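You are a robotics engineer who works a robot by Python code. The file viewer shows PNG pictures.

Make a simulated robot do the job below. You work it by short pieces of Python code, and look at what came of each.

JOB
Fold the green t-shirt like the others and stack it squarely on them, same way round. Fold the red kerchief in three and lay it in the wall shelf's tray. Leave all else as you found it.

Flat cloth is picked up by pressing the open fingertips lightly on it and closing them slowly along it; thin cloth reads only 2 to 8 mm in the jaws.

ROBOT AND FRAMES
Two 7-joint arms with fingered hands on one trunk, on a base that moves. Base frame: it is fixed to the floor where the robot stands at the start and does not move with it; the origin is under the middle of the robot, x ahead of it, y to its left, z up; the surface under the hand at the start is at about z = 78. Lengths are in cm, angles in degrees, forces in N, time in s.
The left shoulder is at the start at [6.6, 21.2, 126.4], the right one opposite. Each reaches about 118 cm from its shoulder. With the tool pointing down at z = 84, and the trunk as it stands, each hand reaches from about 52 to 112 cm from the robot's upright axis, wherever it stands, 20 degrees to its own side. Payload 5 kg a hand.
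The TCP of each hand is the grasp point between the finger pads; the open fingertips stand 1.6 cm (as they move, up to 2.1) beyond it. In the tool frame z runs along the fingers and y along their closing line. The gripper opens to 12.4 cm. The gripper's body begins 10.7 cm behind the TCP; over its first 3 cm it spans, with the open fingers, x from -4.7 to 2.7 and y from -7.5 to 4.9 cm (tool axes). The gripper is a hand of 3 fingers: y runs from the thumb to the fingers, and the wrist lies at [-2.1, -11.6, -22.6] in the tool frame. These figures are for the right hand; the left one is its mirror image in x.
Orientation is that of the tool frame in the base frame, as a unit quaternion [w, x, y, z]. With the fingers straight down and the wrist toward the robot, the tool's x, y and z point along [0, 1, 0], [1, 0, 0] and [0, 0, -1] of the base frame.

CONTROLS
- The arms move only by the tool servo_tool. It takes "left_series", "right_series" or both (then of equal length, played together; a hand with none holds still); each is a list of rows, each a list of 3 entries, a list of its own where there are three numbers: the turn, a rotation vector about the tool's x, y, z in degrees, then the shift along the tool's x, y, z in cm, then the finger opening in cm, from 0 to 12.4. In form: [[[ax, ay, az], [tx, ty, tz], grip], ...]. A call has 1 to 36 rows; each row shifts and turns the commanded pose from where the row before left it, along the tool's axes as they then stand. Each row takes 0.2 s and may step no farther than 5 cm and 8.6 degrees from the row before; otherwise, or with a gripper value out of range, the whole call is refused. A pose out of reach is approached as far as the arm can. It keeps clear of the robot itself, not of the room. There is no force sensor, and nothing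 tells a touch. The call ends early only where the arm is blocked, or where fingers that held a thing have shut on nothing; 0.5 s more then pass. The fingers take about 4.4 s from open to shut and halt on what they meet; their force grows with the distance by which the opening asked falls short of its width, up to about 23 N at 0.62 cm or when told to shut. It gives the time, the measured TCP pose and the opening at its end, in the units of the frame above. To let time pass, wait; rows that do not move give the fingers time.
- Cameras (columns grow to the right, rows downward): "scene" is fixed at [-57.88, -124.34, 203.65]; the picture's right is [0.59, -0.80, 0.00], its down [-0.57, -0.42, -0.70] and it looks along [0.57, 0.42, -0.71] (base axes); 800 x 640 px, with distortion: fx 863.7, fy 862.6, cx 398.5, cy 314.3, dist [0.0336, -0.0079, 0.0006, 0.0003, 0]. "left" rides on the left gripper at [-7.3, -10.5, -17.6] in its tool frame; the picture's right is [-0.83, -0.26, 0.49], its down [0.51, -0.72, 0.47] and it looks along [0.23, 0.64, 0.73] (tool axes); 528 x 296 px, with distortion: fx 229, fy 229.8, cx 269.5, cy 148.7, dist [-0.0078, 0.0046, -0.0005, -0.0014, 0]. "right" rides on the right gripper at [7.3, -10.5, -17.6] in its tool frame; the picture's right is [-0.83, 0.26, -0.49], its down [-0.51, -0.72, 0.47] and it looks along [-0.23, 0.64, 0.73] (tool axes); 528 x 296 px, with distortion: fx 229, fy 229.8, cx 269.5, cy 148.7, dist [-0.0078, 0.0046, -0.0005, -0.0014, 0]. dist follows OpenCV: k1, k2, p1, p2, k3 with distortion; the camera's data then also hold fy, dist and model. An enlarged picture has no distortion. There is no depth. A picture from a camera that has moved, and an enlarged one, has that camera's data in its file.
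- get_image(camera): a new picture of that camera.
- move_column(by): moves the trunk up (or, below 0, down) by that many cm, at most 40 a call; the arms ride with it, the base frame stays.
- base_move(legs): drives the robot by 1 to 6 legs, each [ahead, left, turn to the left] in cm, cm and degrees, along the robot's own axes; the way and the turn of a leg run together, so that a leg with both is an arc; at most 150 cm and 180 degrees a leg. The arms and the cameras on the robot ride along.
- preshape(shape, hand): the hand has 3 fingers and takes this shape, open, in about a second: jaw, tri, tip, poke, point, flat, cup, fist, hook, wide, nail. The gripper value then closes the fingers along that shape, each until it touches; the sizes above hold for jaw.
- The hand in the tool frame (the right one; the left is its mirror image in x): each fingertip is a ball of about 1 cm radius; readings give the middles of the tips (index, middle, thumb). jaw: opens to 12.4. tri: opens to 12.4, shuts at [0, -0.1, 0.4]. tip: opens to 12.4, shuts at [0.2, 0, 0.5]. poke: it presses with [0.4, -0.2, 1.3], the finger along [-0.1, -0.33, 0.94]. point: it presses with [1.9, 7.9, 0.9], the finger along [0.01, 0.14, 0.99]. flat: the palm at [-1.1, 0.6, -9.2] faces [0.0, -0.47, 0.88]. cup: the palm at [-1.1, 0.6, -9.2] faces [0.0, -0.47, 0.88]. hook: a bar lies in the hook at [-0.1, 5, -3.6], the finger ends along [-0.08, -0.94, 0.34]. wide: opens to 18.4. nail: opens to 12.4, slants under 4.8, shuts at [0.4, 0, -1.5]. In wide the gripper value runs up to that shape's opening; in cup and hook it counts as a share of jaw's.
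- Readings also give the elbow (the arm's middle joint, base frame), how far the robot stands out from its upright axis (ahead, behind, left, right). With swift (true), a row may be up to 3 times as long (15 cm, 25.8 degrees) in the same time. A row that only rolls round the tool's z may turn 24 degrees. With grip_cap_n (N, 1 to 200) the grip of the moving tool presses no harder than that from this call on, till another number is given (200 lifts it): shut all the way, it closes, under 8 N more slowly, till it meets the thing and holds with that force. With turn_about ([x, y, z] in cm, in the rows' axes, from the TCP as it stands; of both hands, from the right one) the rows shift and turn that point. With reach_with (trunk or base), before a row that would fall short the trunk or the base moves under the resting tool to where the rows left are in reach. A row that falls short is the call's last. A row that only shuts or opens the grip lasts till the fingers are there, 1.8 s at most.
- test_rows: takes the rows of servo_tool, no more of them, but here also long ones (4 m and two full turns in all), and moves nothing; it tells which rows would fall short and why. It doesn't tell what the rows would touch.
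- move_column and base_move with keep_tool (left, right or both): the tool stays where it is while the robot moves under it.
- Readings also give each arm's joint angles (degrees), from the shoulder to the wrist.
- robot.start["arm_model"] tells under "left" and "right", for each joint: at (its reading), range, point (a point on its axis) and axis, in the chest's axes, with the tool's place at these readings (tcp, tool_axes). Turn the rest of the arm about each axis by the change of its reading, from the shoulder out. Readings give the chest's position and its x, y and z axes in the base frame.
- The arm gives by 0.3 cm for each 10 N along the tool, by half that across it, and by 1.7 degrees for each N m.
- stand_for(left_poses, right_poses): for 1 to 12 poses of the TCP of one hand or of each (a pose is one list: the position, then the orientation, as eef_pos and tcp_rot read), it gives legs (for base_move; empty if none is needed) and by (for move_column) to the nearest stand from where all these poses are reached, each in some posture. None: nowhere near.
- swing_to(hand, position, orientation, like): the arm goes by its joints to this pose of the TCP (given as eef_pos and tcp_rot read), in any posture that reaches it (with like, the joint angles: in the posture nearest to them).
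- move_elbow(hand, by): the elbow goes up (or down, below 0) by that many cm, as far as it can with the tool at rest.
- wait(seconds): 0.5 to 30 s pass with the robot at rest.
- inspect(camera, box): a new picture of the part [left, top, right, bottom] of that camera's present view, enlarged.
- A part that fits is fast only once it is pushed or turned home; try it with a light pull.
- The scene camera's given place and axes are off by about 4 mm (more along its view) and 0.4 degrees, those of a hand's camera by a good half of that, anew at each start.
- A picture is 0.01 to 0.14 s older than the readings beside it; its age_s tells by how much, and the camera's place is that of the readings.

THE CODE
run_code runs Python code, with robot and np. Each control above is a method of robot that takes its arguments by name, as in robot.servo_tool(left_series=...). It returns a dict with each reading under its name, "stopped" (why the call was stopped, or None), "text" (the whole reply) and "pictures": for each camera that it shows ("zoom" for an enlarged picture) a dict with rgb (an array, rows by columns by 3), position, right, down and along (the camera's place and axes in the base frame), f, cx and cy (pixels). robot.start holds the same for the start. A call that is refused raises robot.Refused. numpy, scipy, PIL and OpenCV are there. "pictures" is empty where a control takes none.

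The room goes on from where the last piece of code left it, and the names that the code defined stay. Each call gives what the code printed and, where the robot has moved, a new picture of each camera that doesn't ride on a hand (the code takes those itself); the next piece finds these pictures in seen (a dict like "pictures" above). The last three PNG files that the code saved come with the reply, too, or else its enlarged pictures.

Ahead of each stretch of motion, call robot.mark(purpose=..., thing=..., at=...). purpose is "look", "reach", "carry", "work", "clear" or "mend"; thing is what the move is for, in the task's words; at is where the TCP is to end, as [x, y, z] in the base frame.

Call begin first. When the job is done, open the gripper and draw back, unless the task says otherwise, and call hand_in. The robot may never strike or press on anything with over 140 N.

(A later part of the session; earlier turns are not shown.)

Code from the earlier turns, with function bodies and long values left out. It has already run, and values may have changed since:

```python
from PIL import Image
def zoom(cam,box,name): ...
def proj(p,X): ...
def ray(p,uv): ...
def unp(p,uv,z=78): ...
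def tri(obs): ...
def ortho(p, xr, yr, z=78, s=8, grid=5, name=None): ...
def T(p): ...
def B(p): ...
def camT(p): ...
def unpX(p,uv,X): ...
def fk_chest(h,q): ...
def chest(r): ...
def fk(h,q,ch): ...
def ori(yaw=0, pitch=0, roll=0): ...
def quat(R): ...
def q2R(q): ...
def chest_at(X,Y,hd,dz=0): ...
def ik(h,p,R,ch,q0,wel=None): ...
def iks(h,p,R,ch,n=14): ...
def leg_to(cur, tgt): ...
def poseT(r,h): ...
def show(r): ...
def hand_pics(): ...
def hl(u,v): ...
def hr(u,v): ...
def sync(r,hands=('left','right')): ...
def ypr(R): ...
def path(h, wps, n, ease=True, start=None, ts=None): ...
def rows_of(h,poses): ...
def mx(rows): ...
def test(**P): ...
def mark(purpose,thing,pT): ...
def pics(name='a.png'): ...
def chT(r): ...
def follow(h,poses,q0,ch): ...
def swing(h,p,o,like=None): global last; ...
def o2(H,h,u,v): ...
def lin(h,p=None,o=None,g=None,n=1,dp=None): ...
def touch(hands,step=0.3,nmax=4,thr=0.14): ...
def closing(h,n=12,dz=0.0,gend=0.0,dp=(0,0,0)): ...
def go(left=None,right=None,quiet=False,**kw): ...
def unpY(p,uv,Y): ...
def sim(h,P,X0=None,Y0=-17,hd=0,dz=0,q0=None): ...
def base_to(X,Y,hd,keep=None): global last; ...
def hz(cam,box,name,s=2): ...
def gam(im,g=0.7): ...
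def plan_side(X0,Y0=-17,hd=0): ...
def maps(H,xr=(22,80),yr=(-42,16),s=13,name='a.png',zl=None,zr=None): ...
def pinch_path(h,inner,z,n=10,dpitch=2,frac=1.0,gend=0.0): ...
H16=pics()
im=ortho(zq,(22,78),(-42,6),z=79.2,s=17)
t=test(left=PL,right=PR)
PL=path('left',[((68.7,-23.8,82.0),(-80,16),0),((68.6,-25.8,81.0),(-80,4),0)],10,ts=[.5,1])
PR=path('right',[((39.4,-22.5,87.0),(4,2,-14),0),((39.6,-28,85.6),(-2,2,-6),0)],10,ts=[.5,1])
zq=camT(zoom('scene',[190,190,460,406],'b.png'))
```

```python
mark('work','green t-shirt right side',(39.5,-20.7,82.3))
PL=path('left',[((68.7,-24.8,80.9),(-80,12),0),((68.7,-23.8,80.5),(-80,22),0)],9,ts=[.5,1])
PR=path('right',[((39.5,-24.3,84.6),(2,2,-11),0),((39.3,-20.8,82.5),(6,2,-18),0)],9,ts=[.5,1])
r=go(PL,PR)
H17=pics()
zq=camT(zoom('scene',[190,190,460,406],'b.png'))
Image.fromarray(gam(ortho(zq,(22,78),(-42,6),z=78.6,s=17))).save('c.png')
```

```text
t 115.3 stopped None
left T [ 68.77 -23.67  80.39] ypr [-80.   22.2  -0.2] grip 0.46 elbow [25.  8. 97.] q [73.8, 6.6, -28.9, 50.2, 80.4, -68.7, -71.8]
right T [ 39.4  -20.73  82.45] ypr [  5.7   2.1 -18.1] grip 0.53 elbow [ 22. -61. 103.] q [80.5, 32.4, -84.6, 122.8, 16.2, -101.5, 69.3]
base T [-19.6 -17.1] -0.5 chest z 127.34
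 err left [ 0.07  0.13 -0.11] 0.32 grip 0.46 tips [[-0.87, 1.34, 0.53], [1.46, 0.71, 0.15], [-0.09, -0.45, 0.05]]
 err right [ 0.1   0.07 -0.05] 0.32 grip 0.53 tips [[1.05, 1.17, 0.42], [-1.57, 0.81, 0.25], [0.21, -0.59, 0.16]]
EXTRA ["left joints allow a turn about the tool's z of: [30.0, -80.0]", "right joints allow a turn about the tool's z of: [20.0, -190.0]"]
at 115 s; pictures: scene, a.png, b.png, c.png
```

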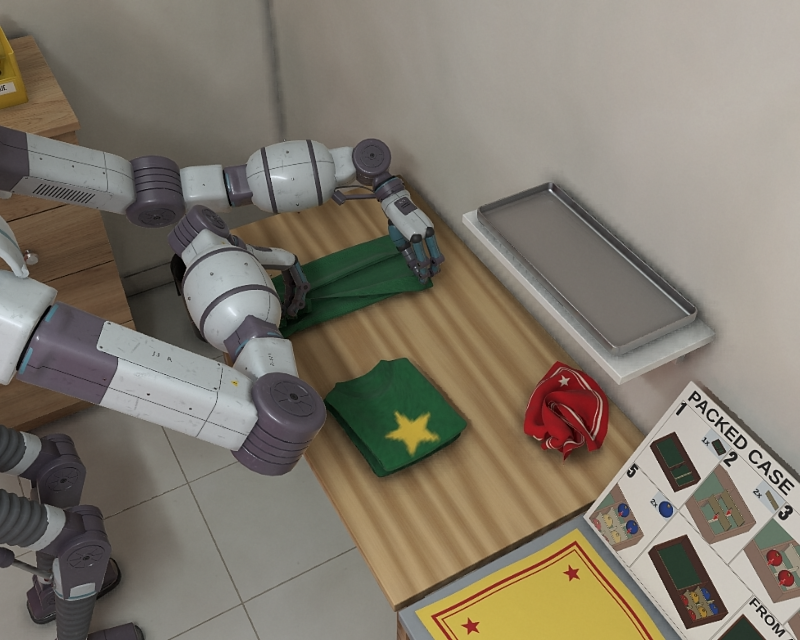

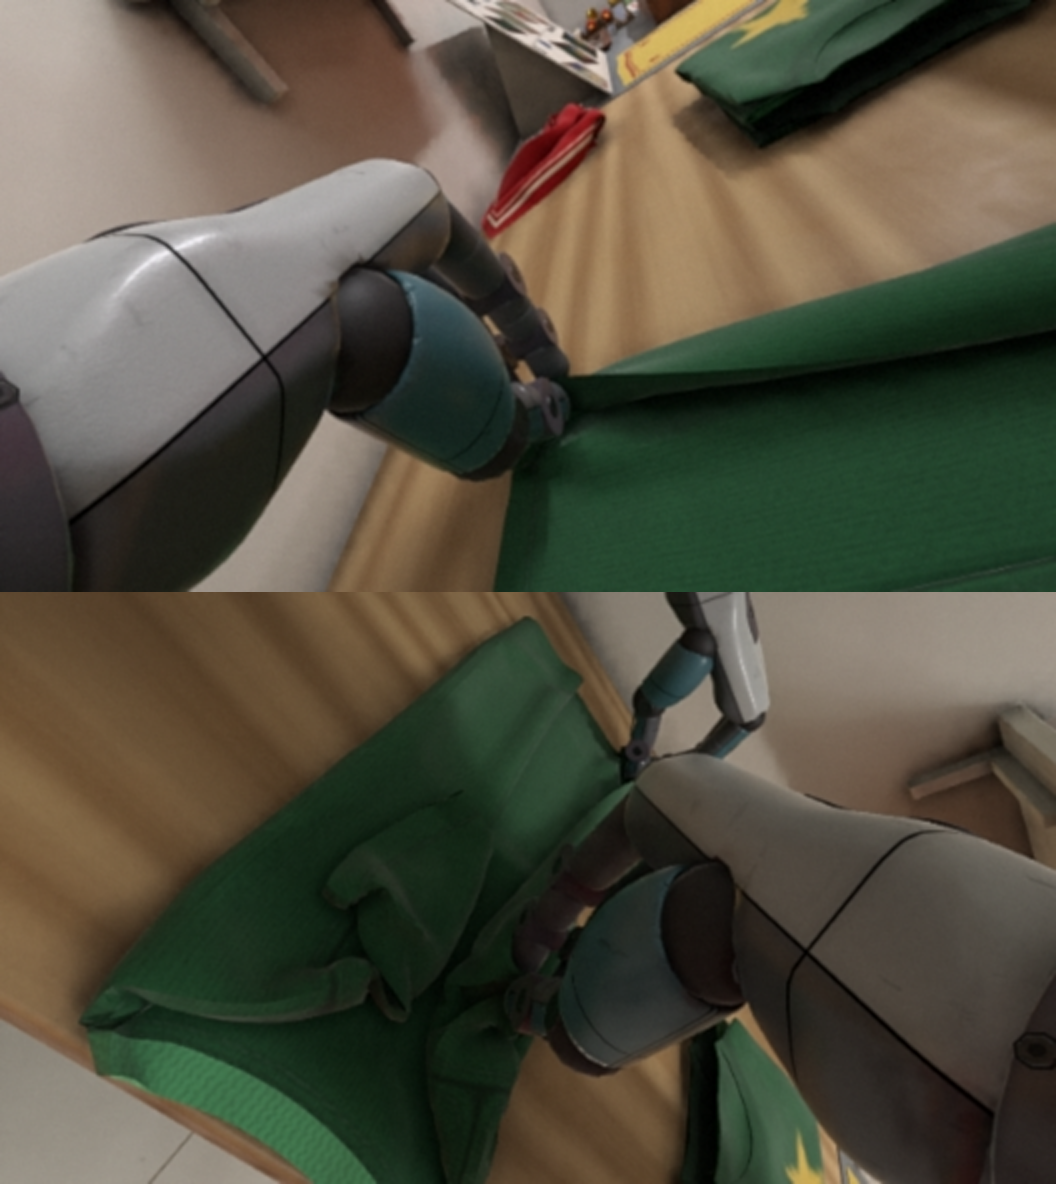

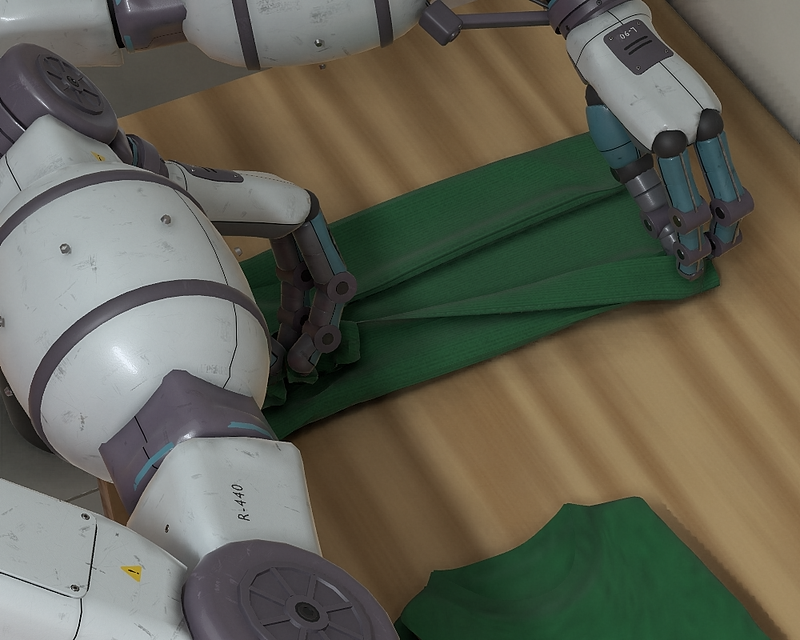

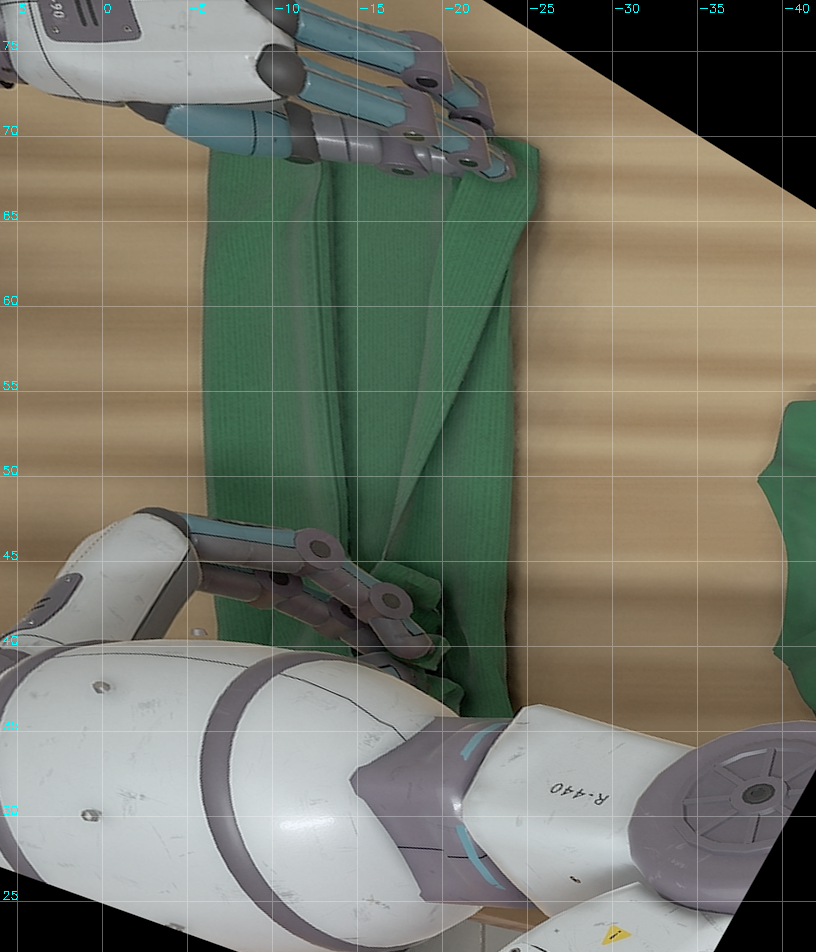

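```python
PL=path('left',[((68.8,-22.9,80.9),(-80,8),3.8)],8,ease=False)
PR=path('right',[((39.3,-20.6,82.7),(6,0,-10),3.5)],8,ease=False)
r=go(PL,PR)
H18=pics()
zq=camT(zoom('scene',[260,220,460,380],'b.png'))
Image.fromarray(gam(ortho(zq,(30,78),(-36,0),z=78.6,s=20))).save('c.png')
```

```text
t 117.4 stopped None
left T [ 68.83 -22.84  80.73] ypr [-80.    7.9  -0.1] grip 3.65 elbow [ 27.   8. 101.] q [78.5, 7.2, -37.5, 50.8, 72.1, -71.2, -61.5]
right T [ 39.39 -20.58  82.65] ypr [ 6.1  0.1 -9.8] grip 3.3 elbow [ 20. -64. 103.] q [78.4, 35.6, -80.3, 123.8, 20.4, -94.7, 70.7]
base T [-19.6 -17.1] -0.5 chest z 127.4
 err left [ 0.03  0.06 -0.17] 0.15 grip 3.65 tips [[-0.82, 2.8, 0.48], [1.5, 2.81, 0.52], [-0.05, -2.91, 0.31]]
 err right [ 0.09  0.02 -0.05] 0.21 grip 3.3 tips [[0.89, 2.66, 0.45], [-1.66, 2.67, 0.53], [0.05, -2.79, 0.28]]
EXTRA ["left joints allow a turn about the tool's z of: [30.0, -90.0]", "right joints allow a turn about the tool's z of: [30.0, -180.0]"]
at 117 s; pictures: scene, a.png, b.png, c.png
```

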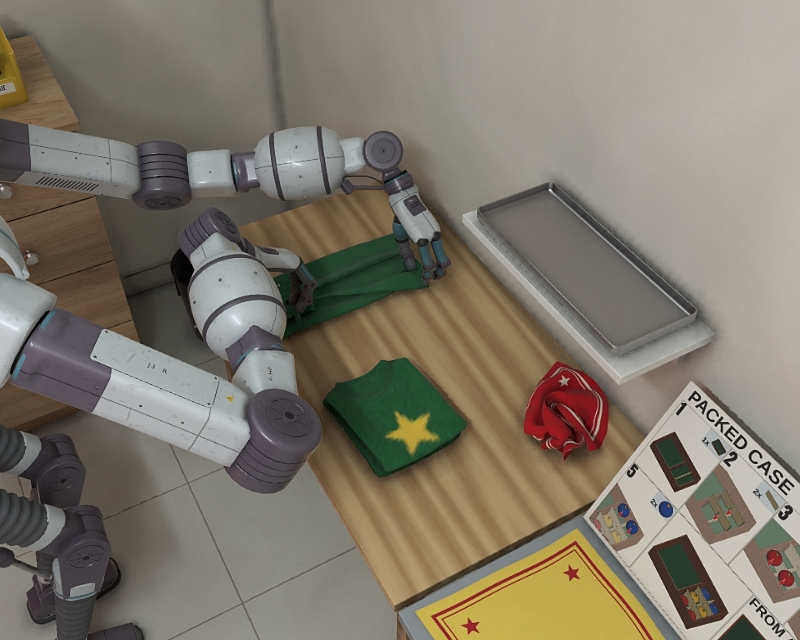

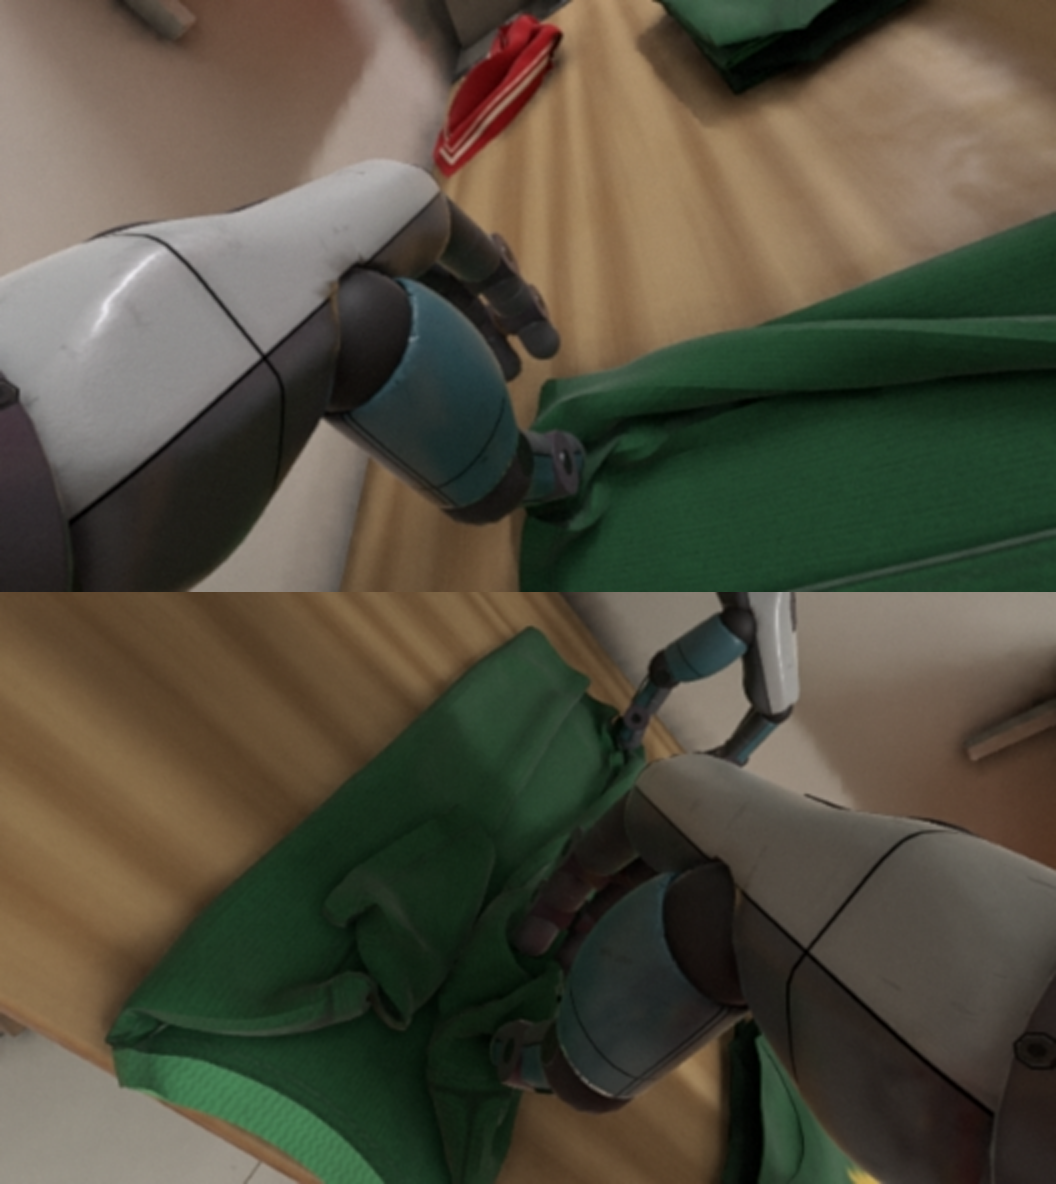

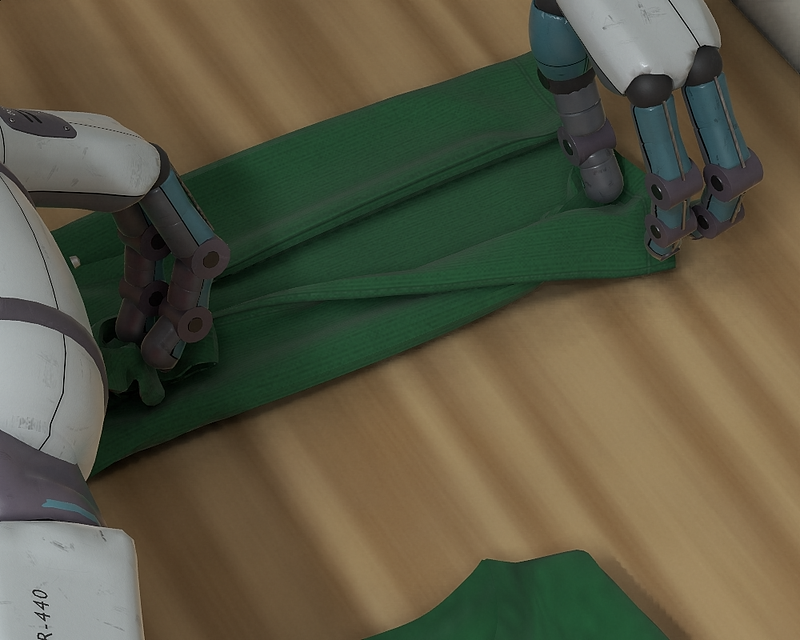

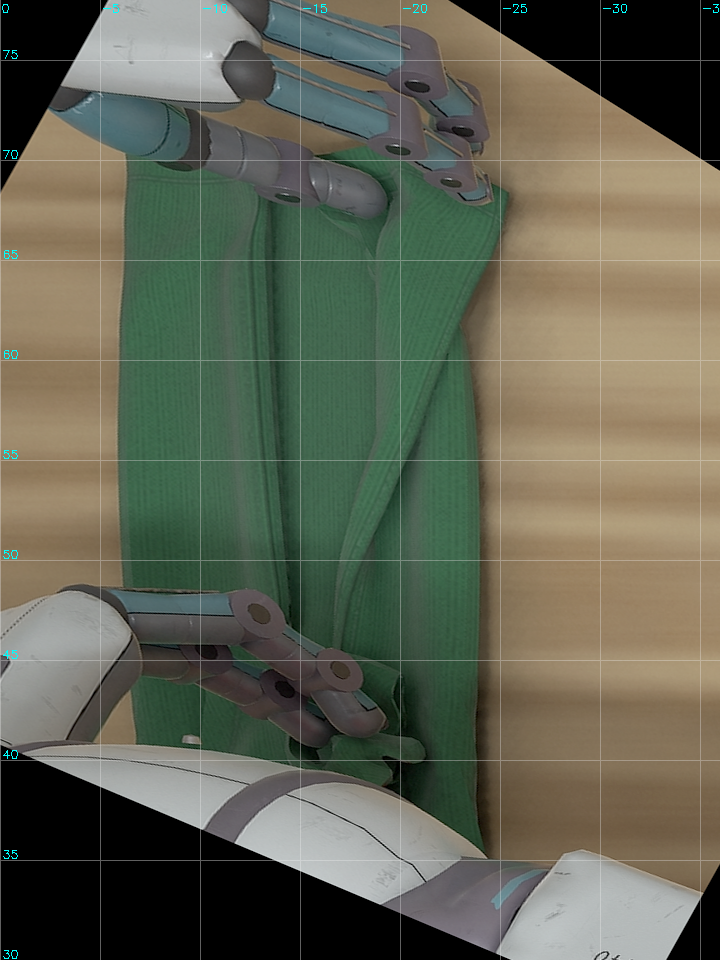

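```python
mark('clear','green t-shirt right side',(50,-33,88))
PL=path('left',[((68.8,-23.0,83.5),(-80,4),3.8),((68.6,-24.3,85),(-80,2),3.8)],10)
PR=path('right',[((39.6,-21.5,86.5),(6,0,-7),3.8),((50,-33,89),(12,4,0),4.5)],10)
t=test(left=PL,right=PR)
r=go(PL,PR)
H19=pics()
zq=camT(zoom('scene',[350,220,460,308],'b.png'))
maps(H19,xr=(40,80),yr=(-35,0),s=20,name='c.png',zl=78.7,zr=79.4)
```

```text
{'left_series': (10, (np.float64(0.55), np.float64(0.85))), 'right_series': (10, (np.float64(2.75), np.float64(1.71)))}
every row is in reach
left fingertips at the last pose, as now bent (base frame): [[51.0, -53.0, 84.5], [53.4, -53.5, 84.5], [53.3, -47.6, 84.5]]
right fingertips at the last pose, as now bent (base frame): [[34.9, -50.3, 88.6], [34.5, -52.8, 88.6], [29.3, -50.0, 88.4]]
t 119.8 stopped None
left T [ 68.69 -24.31  84.84] ypr [-79.9   2.1   0.1] grip 3.7 elbow [ 29.   7. 103.] q [82.0, 6.4, -40.5, 53.3, 67.9, -75.0, -54.2]
right T [ 50.09 -32.97  88.92] ypr [12.1  4.   0. ] grip 4.46 elbow [ 13. -75. 110.] q [80.7, 52.9, -69.5, 118.1, 36.5, -66.4, 54.8]
base T [-19.6 -17.1] -0.5 chest z 127.38
 err left [ 0.09 -0.01 -0.16] 0.16 grip 3.7 tips [[-0.89, 2.87, 0.46], [1.5, 2.81, 0.52], [-0.05, -2.91, 0.31]]
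 err right [ 0.09  0.03 -0.08] 0.12 grip 4.46 tips [[0.93, 3.1, 0.48], [-1.56, 3.29, 0.57], [0.03, -3.34, 0.3]]
EXTRA ["left joints allow a turn about the tool's z of: [30.0, -130.0]", "right joints allow a turn about the tool's z of: [110.0, -220.0]"]
at 120 s; pictures: scene, a.png, b.png, c.png
```

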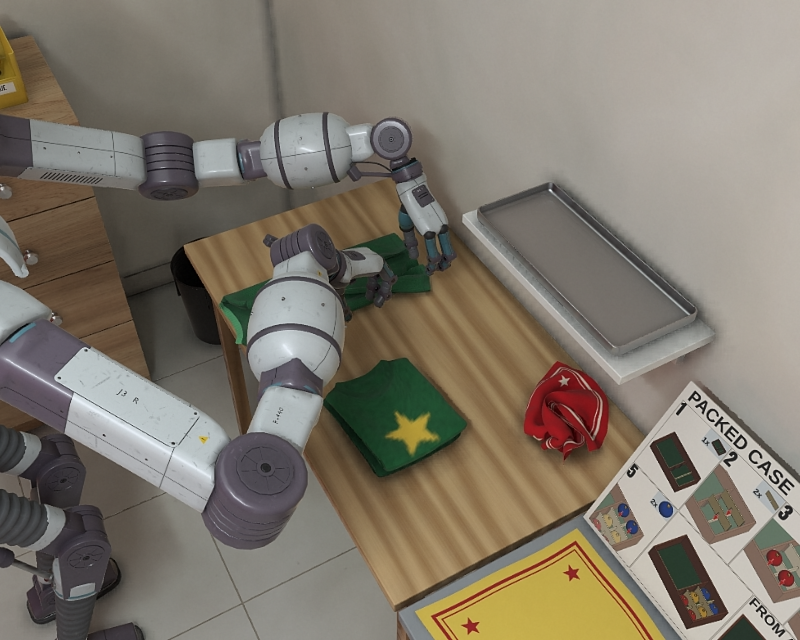

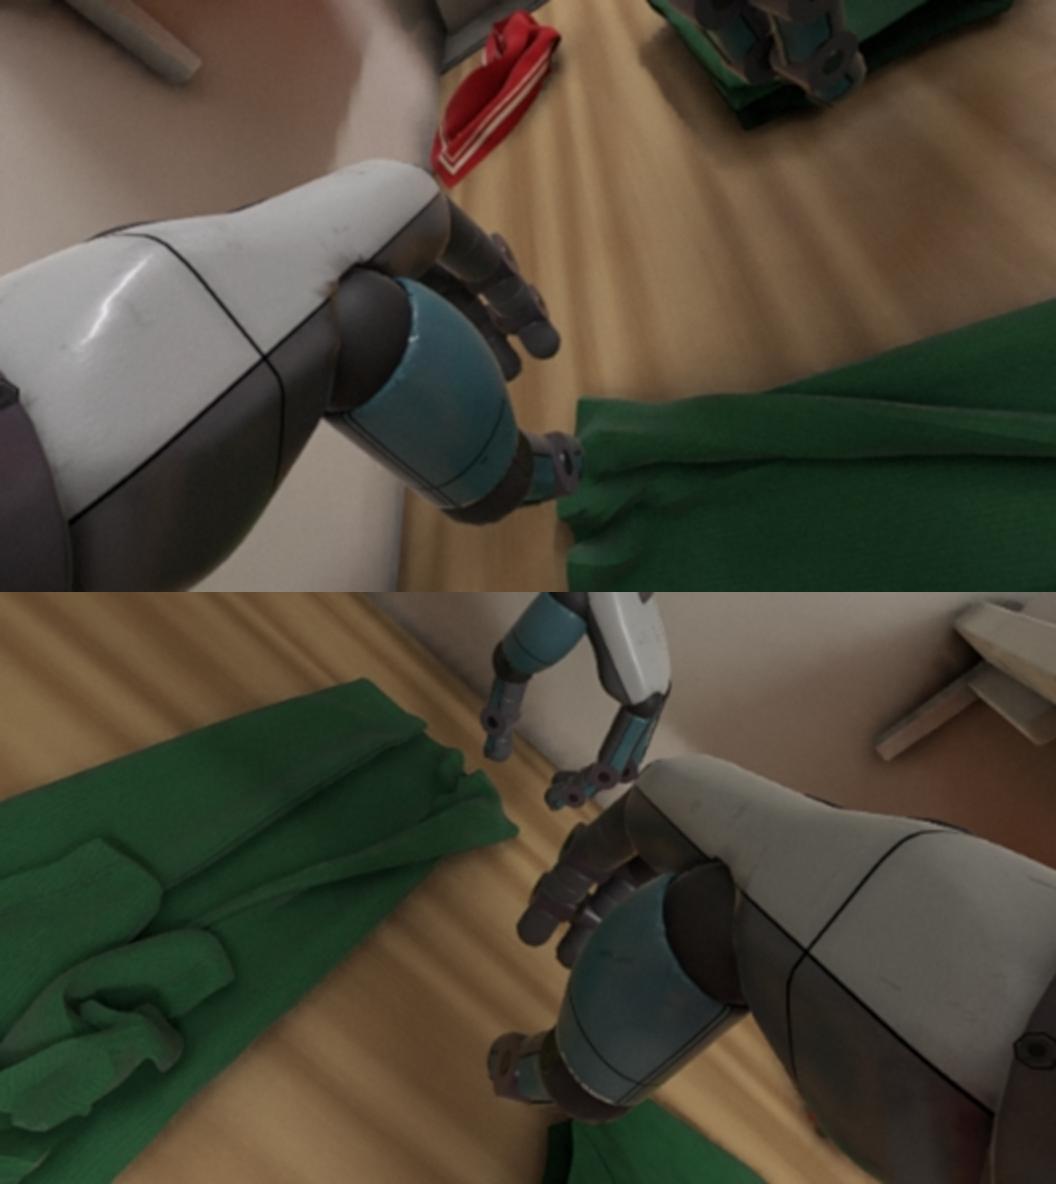

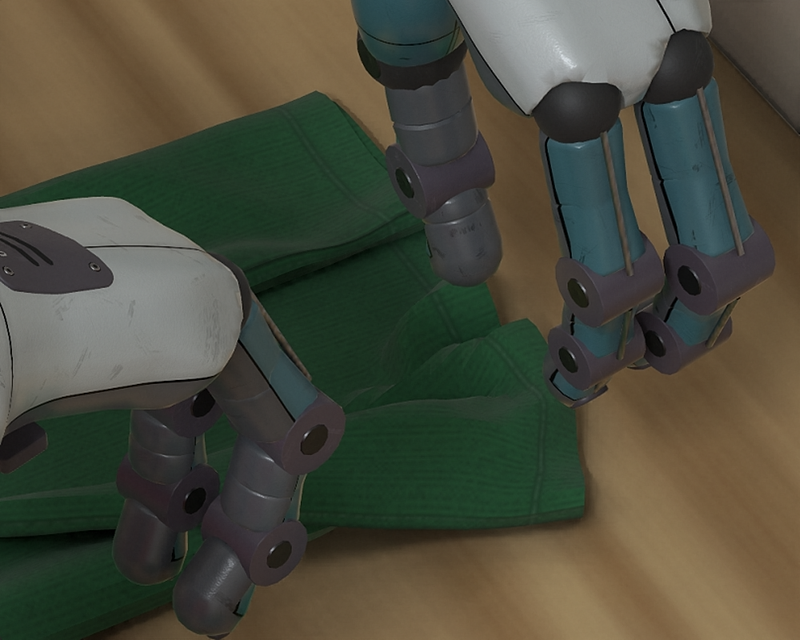

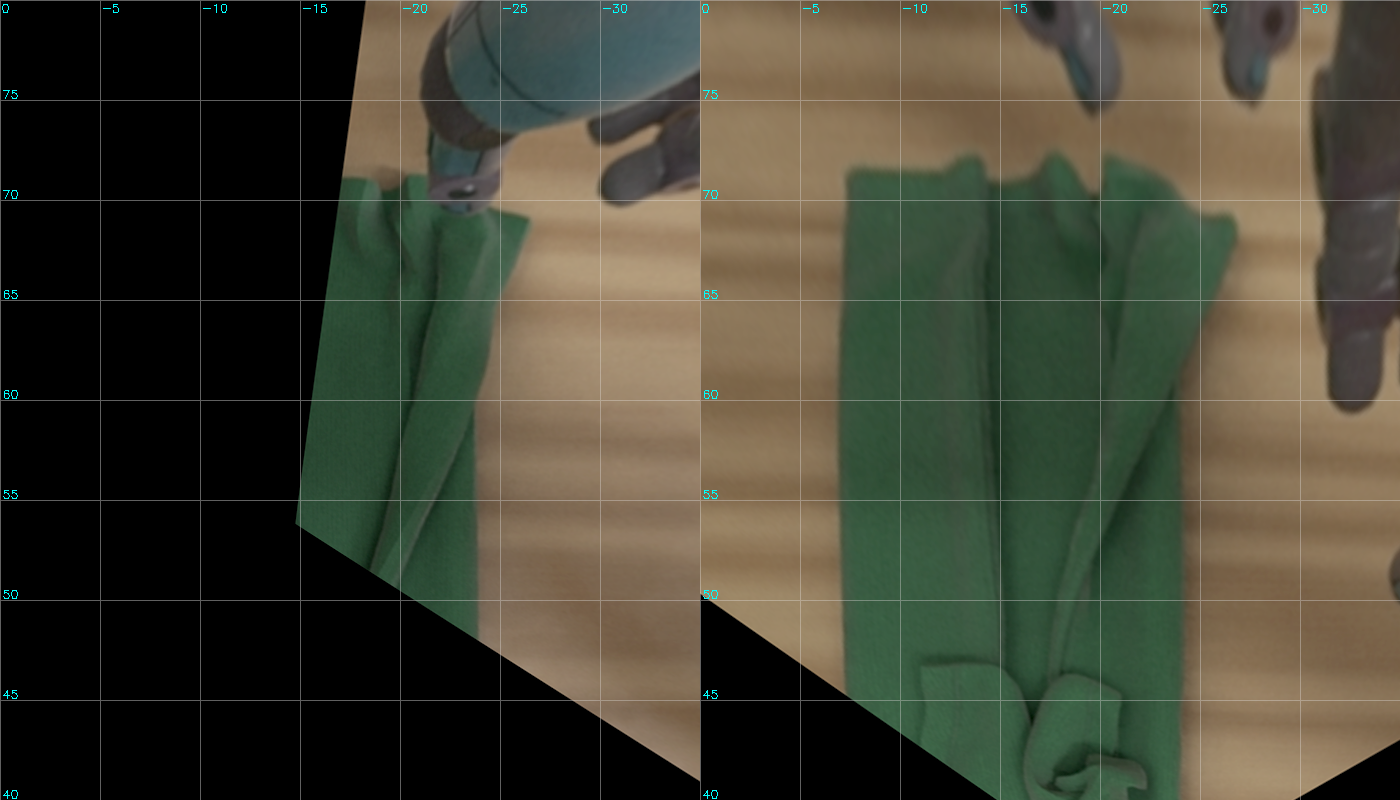

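```python
mark('mend','green t-shirt right side',(66,-14,81.3))
def fz(Yf,hb,X=65.8): return ((X,Yf+3.75,77.65+hb+2.32),(-80,-12),6)
PL=path('left',[((66.5,-25,82.5),(-80,-8),5.5),fz(-28.8,0.25),fz(-26.2,0.3),fz(-24.6,0.9),fz(-23,1.35),fz(-20,1.35)],22,ts=[.22,.42,.58,.7,.82,1],ease=False)
t=test(left=PL)
r=go(PL)
H19=pics()
zq=camT(zoom('scene',[350,220,460,308],'b.png'))
maps(H19,xr=(40,80),yr=(-35,0),s=20,name='c.png',zl=78.7,zr=79.4)
```

```text
{'left_series': (22, (np.float64(0.97), np.float64(2.58)))}
every row is in reach
left fingertips at the last pose, as now bent (base frame): [[51.8, -44.3, 80.1], [54.2, -44.8, 80.1], [54.1, -39.1, 81.5]]
t 124.7 stopped None
left T [ 65.87 -16.19  81.26] ypr [-80.  -11.7  -0.2] grip 5.79 elbow [ 28.  11. 102.] q [81.1, 11.9, -46.4, 58.6, 62.7, -81.4, -49.5]
right T [ 50.08 -32.98  88.92] ypr [12.   4.1 -0.1] grip 4.46 elbow [ 13. -75. 110.] q [80.7, 53.0, -69.4, 118.2, 36.3, -66.5, 54.9]
base T [-19.6 -17.1] -0.5 chest z 127.36
 err left [ 0.07  0.06 -0.06] 0.39 grip 5.79 tips [[-0.86, 3.87, 0.51], [1.64, 3.98, 0.46], [-0.04, -3.99, 0.41]]
EXTRA ["left joints allow a turn about the tool's z of: [40.0, -130.0]"]
at 125 s; pictures: scene, a.png, b.png, c.png
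```

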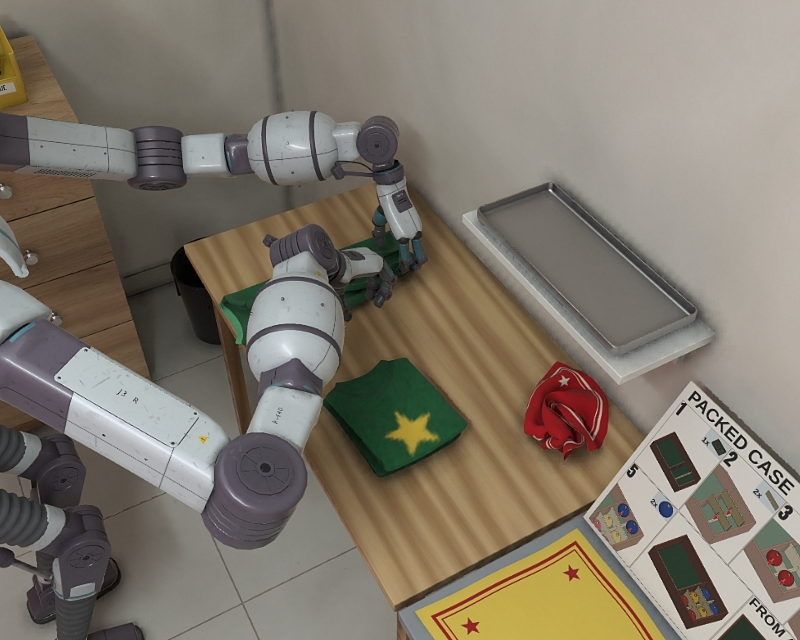

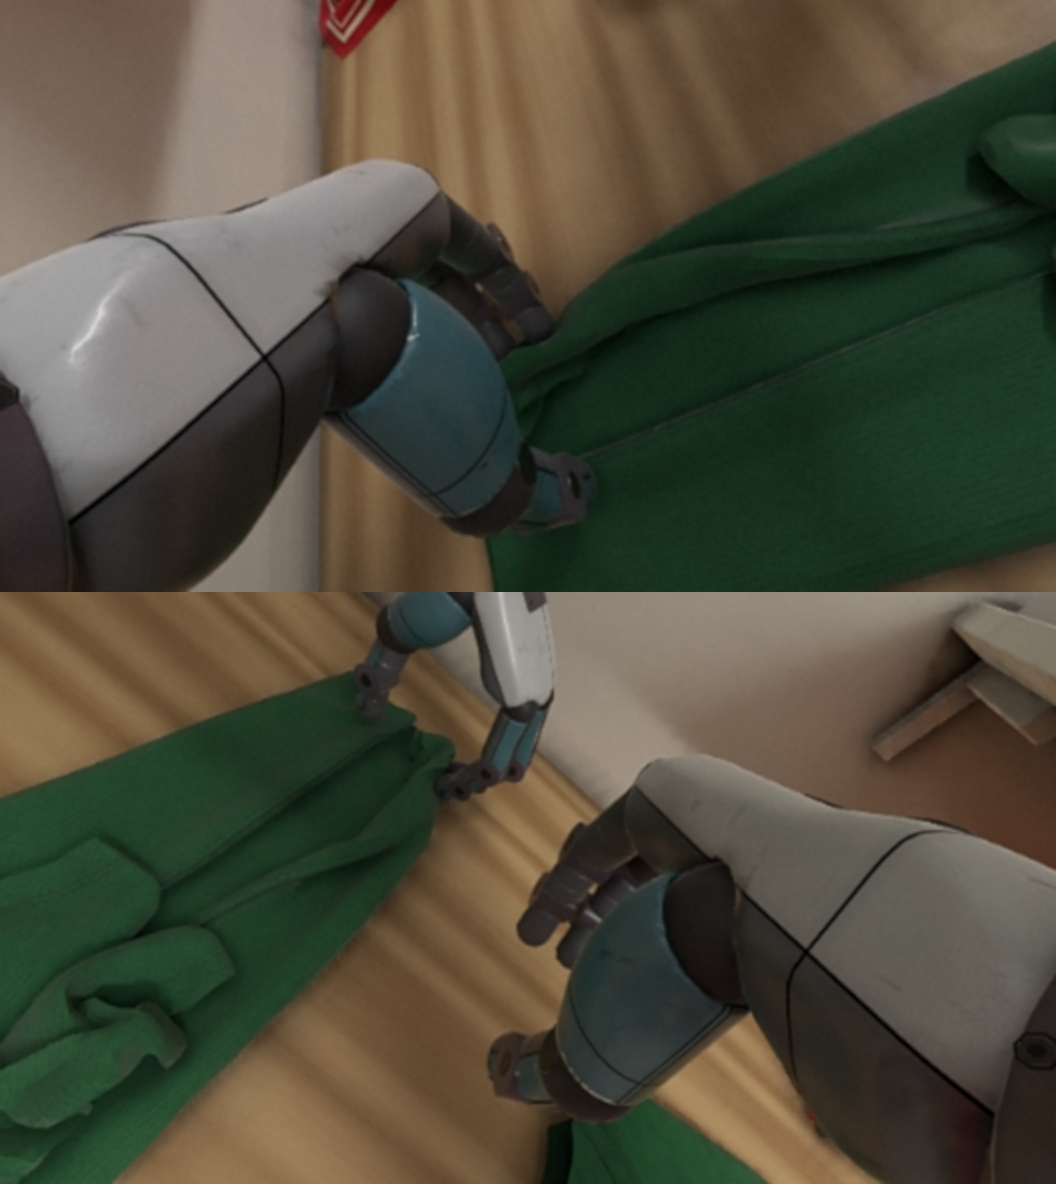

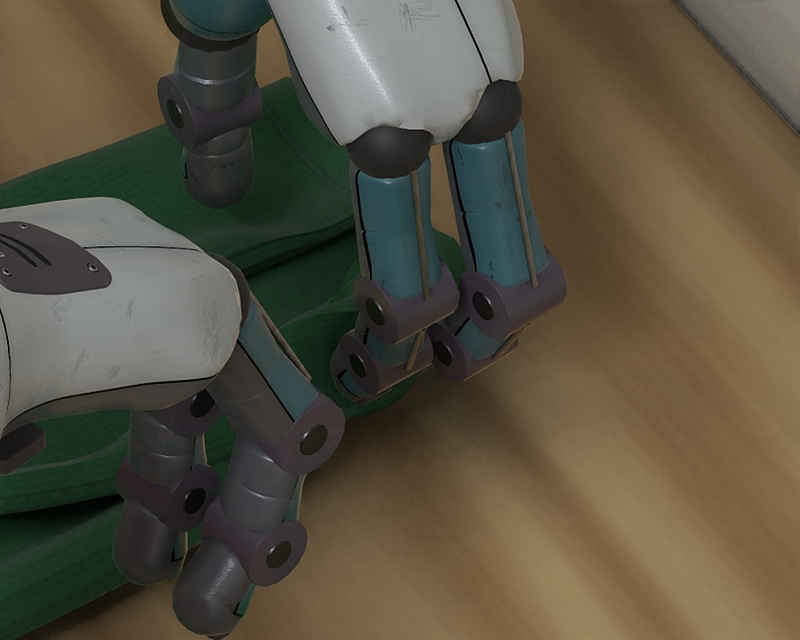

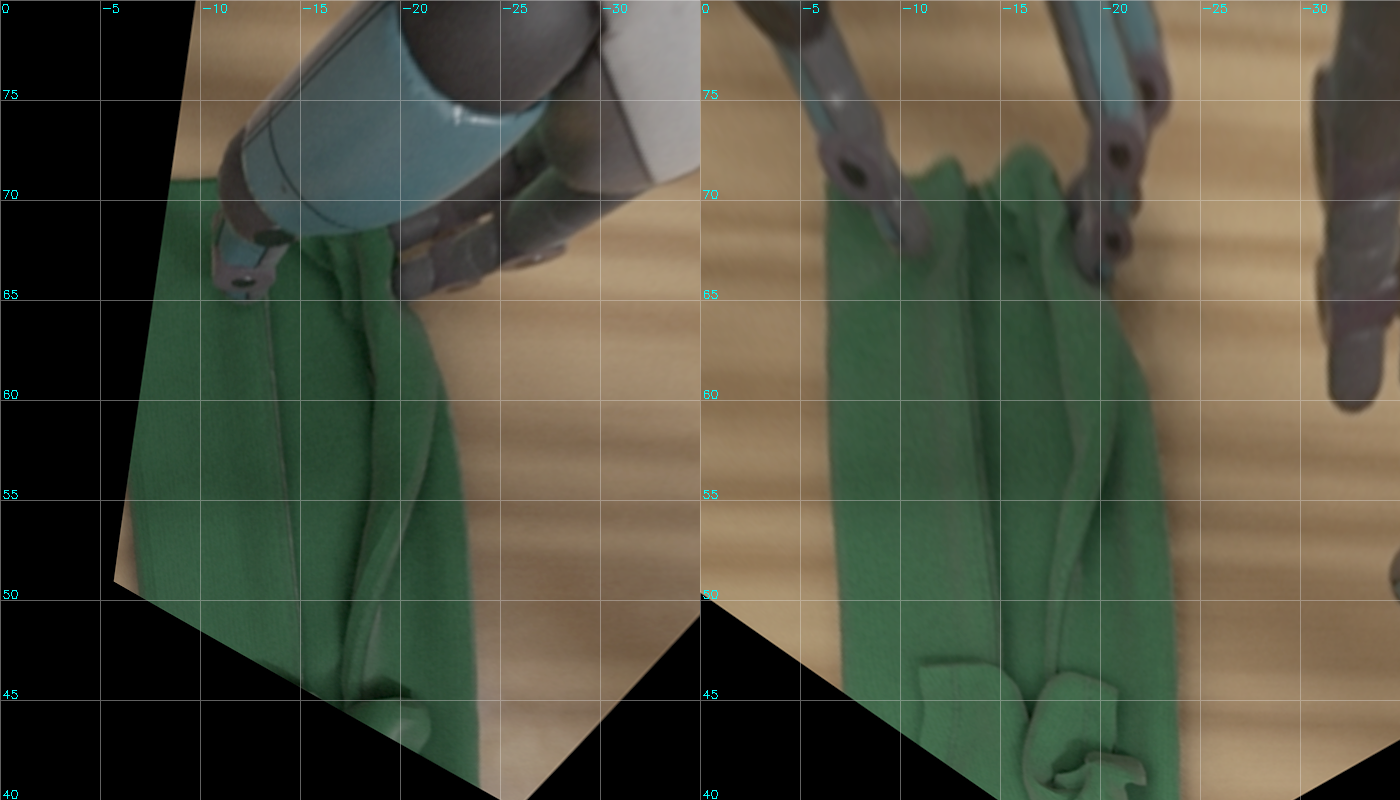

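```python
hz('left',[200,100,380,260],'a.png'); hz('right',[140,20,290,140],'b.png')
zoom('scene',[380,240,440,288],'c.png');
```

```text
at 125 s; pictures: a.png, b.png, c.png
```

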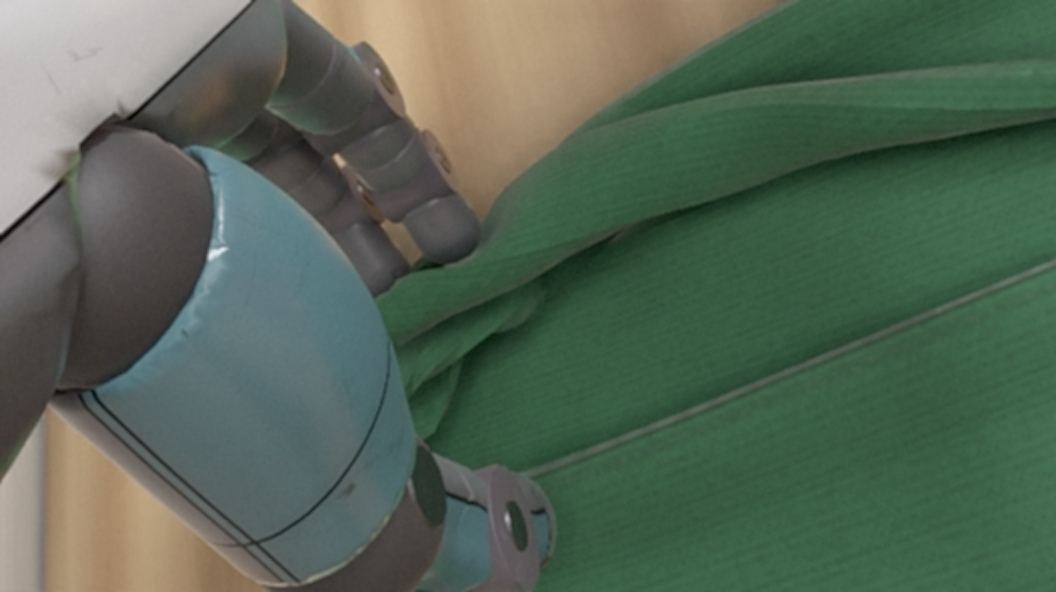

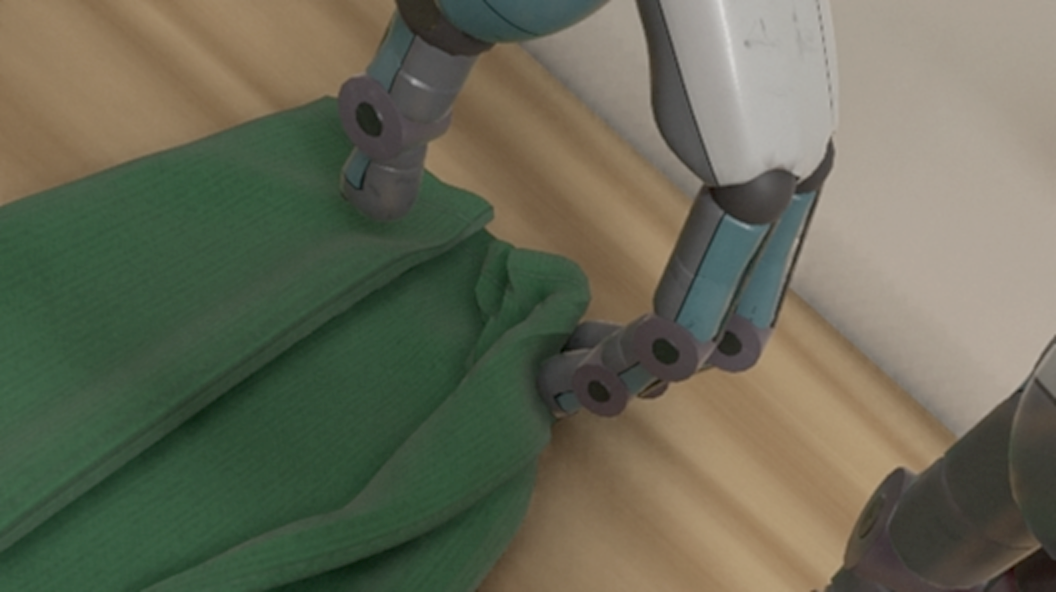

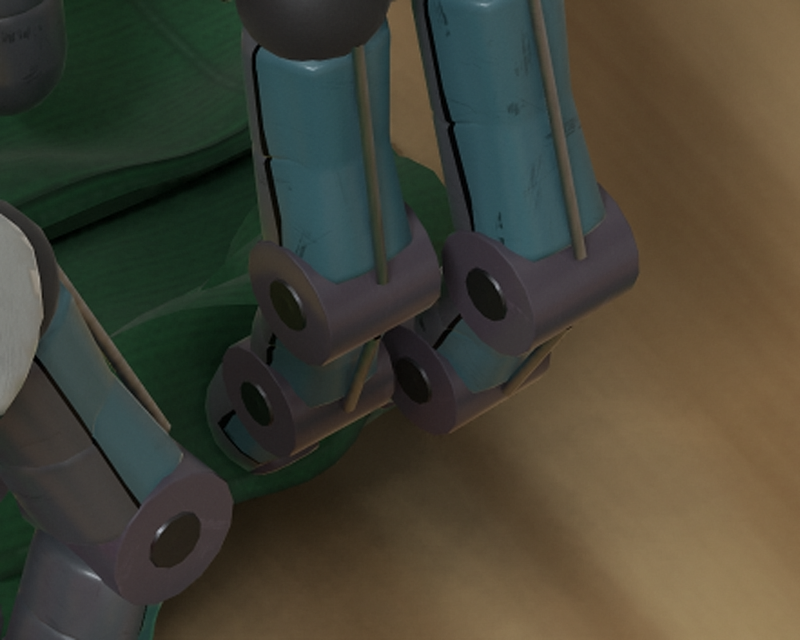

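```python
mark('mend','green t-shirt right side',(66,-24,80.1))
PL=path('left',[fz(-19.9,0.3),fz(-21,0.2,66),fz(-26.5,0.15,66.6)],12,ts=[.25,.4,1],ease=False)
r=go(PL)
H19=pics()
zq=camT(zoom('scene',[350,220,460,308],'b.png'))
maps(H19,xr=(40,80),yr=(-35,0),s=20,name='c.png',zl=78.7,zr=79.4)
```

```text
t 127.4 stopped None
left T [ 66.66 -22.79  80.03] ypr [-80.  -11.8  -0.3] grip 5.82 elbow [ 29.   5. 103.] q [82.9, 5.2, -47.5, 51.3, 60.4, -78.6, -49.3]
right T [ 50.09 -32.99  88.91] ypr [12.   4.1 -0.1] grip 4.46 elbow [ 13. -75. 110.] q [80.7, 53.0, -69.5, 118.2, 36.3, -66.5, 54.9]
base T [-19.6 -17.1] -0.5 chest z 127.36
 err left [ 0.06 -0.04 -0.09] 0.4 grip 5.82 tips [[-0.86, 3.87, 0.51], [1.64, 3.98, 0.46], [-0.04, -3.99, 0.41]]
EXTRA ["left joints allow a turn about the tool's z of: [30.0, -90.0]"]
at 127 s; pictures: scene, a.png, b.png, c.png
```

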